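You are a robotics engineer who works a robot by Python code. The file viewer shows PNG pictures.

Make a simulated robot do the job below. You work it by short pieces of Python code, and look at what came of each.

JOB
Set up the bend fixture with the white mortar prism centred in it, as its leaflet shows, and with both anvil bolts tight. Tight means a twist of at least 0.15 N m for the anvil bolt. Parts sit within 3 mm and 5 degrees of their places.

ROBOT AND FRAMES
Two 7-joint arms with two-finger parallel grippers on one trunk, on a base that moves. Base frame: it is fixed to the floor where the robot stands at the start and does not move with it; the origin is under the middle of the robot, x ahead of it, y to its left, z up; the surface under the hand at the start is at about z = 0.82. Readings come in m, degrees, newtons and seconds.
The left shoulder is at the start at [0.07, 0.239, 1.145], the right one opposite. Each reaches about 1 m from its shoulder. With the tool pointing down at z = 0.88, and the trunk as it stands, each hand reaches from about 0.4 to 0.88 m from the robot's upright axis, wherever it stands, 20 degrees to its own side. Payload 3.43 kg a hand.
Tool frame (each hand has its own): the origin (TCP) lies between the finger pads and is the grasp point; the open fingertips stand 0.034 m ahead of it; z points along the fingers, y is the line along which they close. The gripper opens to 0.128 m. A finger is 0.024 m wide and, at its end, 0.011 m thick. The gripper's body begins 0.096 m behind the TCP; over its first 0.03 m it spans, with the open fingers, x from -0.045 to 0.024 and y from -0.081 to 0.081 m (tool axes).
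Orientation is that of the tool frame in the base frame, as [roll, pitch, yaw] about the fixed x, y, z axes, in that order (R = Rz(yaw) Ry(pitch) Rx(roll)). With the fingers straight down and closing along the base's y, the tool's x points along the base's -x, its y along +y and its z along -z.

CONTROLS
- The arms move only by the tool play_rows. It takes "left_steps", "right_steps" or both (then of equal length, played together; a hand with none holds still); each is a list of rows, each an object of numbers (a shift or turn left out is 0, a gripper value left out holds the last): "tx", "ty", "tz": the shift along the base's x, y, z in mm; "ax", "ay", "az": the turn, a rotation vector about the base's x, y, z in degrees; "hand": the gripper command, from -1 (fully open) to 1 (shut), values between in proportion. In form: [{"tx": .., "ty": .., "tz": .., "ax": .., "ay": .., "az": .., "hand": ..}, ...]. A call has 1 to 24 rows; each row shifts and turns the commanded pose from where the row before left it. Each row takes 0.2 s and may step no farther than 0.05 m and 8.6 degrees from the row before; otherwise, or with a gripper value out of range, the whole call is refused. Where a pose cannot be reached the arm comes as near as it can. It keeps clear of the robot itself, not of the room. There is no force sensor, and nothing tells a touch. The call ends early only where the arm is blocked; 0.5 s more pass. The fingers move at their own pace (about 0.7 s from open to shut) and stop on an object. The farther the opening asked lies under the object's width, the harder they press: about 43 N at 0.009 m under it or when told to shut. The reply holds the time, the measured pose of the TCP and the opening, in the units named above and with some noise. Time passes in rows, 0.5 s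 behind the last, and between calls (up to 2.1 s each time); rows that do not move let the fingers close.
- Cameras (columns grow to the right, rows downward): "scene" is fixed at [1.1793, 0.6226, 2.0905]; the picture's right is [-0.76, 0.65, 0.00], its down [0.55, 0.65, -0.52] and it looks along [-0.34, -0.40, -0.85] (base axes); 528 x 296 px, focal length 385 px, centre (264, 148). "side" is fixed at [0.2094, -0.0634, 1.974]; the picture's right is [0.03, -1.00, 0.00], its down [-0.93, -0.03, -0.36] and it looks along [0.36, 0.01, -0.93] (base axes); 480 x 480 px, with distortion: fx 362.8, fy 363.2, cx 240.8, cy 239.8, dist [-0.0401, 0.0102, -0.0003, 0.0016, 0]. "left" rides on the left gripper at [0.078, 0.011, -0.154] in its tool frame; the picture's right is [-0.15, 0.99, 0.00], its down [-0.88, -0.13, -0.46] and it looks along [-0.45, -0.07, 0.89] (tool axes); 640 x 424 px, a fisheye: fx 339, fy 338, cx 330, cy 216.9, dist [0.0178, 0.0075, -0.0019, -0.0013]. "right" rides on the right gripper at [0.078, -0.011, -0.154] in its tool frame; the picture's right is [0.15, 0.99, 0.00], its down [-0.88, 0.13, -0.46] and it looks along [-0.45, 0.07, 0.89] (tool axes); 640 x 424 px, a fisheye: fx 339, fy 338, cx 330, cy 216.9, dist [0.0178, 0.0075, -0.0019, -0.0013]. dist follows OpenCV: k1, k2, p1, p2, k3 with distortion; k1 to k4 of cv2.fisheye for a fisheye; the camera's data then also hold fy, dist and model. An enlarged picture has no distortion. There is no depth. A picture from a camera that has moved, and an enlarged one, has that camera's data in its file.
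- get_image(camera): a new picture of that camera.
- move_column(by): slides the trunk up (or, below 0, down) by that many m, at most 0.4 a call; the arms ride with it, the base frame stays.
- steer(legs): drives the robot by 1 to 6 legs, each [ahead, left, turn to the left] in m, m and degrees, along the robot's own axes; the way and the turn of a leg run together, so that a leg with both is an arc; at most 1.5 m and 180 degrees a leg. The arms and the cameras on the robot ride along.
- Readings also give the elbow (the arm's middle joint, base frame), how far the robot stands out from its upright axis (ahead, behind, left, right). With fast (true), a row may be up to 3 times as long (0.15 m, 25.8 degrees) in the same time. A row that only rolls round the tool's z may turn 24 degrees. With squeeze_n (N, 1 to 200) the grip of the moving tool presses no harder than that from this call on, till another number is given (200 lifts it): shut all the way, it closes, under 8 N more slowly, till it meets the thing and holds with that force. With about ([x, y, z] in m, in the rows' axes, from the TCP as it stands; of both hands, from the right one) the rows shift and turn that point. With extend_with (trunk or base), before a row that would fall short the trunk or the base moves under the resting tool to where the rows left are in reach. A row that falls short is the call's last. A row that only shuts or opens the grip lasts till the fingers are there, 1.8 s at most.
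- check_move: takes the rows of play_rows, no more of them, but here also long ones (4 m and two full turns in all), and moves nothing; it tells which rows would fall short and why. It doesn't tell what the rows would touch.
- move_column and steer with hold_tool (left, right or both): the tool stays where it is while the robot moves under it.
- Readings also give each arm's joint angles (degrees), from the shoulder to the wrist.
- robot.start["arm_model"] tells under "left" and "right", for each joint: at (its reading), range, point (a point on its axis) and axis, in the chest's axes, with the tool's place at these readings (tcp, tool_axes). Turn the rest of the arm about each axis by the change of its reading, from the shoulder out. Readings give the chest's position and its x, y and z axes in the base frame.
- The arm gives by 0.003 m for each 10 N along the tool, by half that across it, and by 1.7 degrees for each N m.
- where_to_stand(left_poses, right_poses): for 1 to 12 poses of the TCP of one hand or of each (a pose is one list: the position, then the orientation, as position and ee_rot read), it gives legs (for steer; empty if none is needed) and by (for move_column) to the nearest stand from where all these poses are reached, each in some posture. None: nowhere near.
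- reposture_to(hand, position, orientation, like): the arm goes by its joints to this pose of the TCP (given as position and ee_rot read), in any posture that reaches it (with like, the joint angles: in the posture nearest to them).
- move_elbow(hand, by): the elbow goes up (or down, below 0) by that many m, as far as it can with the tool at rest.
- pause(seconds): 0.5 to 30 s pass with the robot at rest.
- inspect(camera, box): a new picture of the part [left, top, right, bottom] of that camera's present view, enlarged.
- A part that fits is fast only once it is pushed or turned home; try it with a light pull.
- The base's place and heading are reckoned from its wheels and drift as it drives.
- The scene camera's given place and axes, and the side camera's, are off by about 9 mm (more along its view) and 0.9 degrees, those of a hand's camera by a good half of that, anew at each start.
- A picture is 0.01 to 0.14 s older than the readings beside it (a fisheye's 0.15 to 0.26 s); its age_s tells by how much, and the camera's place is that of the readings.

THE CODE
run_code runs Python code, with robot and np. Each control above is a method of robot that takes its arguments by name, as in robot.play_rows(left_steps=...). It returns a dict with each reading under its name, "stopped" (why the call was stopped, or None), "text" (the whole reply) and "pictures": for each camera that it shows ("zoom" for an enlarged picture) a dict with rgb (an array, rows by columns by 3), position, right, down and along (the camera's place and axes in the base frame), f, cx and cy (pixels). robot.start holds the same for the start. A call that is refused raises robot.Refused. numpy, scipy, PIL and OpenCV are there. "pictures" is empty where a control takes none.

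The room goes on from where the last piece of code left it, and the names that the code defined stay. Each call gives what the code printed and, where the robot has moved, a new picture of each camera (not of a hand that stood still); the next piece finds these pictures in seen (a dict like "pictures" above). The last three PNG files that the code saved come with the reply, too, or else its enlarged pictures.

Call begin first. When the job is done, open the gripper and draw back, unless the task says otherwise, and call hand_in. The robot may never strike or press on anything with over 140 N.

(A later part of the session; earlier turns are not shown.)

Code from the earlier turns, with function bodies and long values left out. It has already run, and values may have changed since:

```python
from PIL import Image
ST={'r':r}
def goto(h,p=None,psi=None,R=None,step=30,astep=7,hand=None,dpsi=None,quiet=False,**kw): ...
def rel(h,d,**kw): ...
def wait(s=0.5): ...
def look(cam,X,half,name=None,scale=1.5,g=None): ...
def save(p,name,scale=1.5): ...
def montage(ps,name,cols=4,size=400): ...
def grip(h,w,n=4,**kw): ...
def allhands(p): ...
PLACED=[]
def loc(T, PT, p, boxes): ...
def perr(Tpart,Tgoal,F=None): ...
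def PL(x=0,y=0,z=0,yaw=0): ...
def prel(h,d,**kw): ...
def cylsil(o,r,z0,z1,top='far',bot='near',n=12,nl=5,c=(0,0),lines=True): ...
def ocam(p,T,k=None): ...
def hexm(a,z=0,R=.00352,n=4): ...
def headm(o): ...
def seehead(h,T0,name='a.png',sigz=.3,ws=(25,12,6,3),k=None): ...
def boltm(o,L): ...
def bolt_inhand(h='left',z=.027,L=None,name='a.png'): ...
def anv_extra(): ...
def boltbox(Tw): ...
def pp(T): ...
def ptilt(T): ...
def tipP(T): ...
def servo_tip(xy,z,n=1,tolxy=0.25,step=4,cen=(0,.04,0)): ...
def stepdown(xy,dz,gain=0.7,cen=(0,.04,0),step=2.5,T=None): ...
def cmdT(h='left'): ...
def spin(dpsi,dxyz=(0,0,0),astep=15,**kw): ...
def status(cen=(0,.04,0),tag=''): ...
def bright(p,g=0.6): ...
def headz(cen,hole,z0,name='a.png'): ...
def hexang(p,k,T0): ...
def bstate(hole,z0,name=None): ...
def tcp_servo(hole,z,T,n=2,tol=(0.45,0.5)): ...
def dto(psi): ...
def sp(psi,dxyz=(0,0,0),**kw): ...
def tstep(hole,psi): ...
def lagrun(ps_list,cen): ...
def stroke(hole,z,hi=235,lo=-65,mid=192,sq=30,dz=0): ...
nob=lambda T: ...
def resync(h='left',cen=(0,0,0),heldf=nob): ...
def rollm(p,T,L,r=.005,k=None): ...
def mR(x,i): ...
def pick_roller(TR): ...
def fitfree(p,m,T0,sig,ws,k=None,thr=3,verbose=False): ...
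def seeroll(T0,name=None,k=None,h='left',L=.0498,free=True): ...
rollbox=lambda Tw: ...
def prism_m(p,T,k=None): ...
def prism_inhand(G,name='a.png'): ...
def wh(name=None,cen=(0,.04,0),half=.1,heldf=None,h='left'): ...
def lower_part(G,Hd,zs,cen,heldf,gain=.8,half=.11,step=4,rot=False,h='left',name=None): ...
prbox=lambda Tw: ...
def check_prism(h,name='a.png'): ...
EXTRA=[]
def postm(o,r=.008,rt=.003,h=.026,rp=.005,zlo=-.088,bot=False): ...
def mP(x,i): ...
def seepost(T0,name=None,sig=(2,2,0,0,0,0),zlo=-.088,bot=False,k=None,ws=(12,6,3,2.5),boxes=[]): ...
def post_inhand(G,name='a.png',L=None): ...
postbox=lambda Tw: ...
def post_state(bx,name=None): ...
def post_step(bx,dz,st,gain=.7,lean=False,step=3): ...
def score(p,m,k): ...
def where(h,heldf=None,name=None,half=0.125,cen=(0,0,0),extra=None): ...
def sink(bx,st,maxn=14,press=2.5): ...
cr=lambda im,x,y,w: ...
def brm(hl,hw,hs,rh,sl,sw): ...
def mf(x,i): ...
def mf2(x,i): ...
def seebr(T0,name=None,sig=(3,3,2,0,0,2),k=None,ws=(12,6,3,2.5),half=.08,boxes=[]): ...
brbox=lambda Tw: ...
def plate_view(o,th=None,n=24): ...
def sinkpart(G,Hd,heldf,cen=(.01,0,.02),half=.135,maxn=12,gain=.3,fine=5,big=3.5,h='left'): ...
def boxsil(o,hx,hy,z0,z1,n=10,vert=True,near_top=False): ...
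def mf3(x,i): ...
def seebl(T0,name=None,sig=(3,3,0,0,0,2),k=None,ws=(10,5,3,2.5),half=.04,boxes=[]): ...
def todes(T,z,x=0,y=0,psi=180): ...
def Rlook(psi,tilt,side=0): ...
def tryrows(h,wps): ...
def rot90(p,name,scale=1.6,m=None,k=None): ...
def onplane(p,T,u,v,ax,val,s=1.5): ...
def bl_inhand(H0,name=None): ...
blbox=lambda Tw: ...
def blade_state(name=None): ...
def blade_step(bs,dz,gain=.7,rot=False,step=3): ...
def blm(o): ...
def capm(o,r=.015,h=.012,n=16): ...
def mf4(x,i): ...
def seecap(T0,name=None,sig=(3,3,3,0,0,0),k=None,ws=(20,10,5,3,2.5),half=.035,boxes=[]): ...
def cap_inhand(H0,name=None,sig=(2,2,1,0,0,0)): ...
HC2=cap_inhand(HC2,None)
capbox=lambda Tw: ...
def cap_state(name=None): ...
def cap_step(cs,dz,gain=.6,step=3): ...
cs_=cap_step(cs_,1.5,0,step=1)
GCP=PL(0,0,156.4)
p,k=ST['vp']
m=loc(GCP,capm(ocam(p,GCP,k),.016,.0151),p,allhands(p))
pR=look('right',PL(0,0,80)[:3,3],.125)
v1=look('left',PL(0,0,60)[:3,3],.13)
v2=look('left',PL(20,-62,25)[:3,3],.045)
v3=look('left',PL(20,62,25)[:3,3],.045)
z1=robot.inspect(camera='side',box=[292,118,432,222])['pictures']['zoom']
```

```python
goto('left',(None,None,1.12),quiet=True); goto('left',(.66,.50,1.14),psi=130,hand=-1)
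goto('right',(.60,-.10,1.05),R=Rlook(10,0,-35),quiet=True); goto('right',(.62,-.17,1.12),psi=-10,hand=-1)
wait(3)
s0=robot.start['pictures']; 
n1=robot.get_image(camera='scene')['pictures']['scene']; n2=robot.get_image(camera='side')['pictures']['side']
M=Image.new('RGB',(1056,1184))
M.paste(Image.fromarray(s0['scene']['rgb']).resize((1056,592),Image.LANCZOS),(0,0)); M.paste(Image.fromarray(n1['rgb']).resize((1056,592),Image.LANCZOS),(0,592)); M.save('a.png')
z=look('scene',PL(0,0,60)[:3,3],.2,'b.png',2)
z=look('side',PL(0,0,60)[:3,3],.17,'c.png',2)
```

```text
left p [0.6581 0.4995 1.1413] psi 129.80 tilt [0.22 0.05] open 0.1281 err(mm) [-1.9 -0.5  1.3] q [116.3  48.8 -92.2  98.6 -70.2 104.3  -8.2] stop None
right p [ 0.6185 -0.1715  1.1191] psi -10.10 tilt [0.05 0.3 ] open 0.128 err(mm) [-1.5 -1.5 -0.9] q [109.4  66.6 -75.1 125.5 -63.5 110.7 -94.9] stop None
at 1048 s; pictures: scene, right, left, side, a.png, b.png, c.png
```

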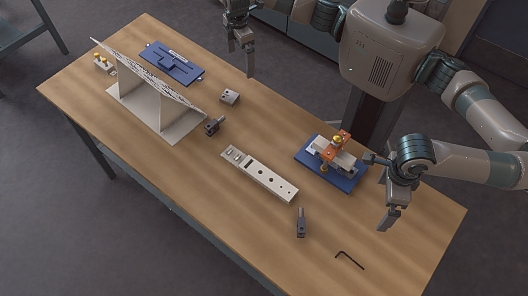

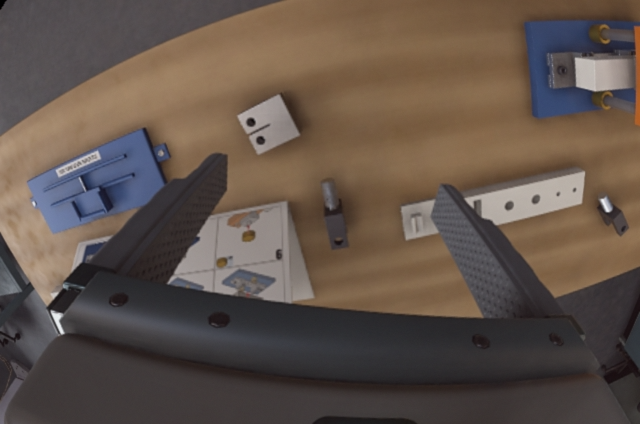

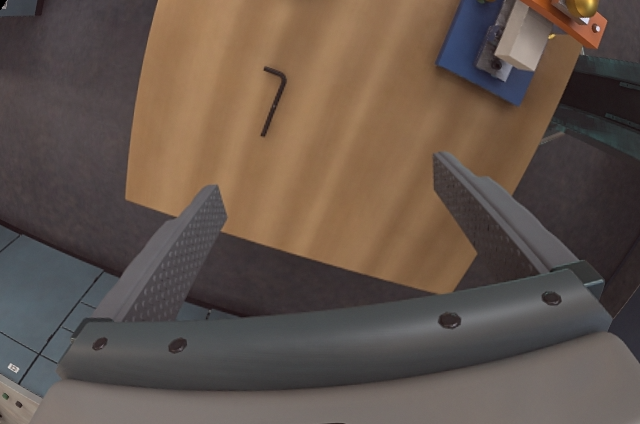

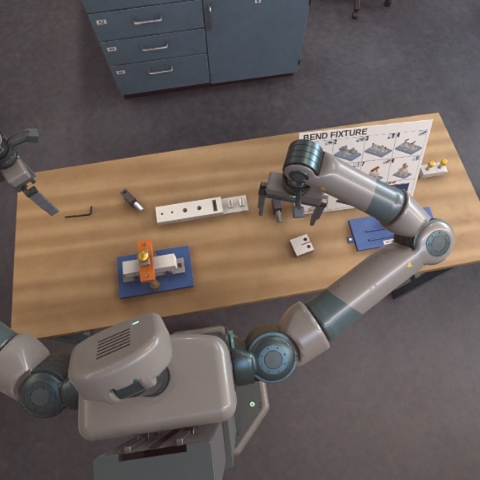

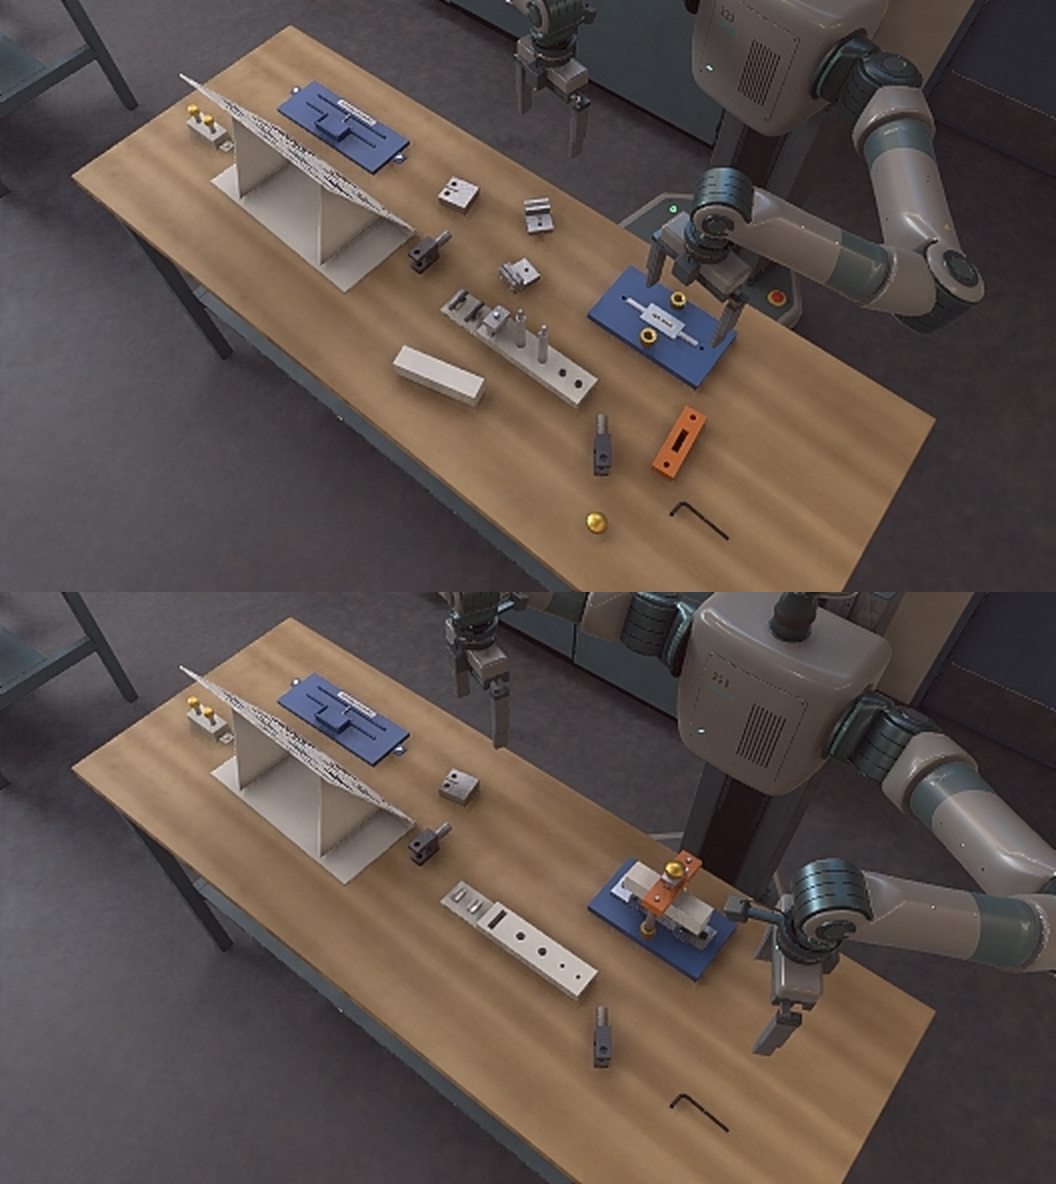

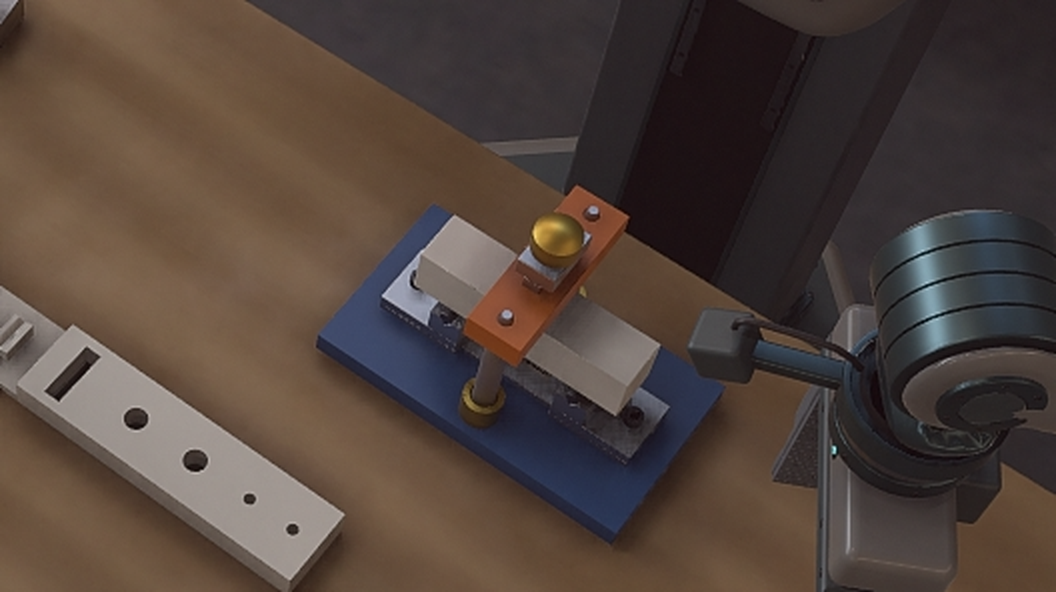

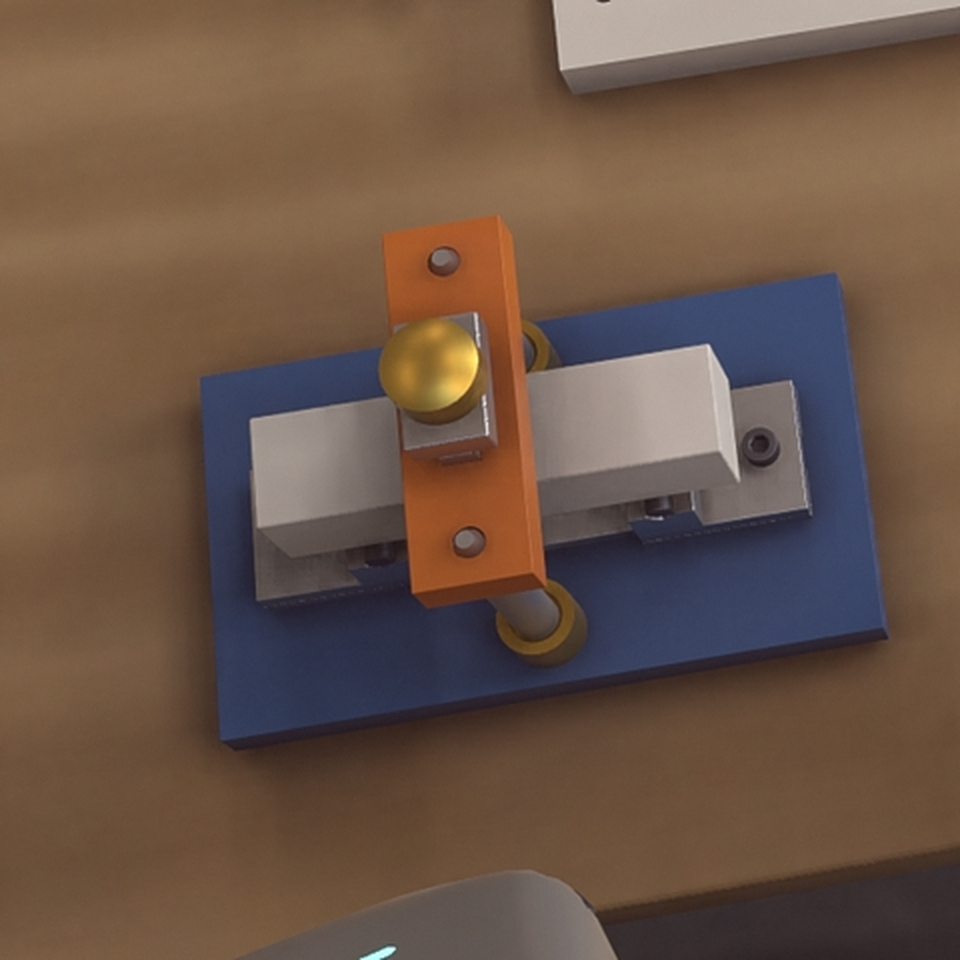

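Request:
hand_in()

```text
Handed in.
```

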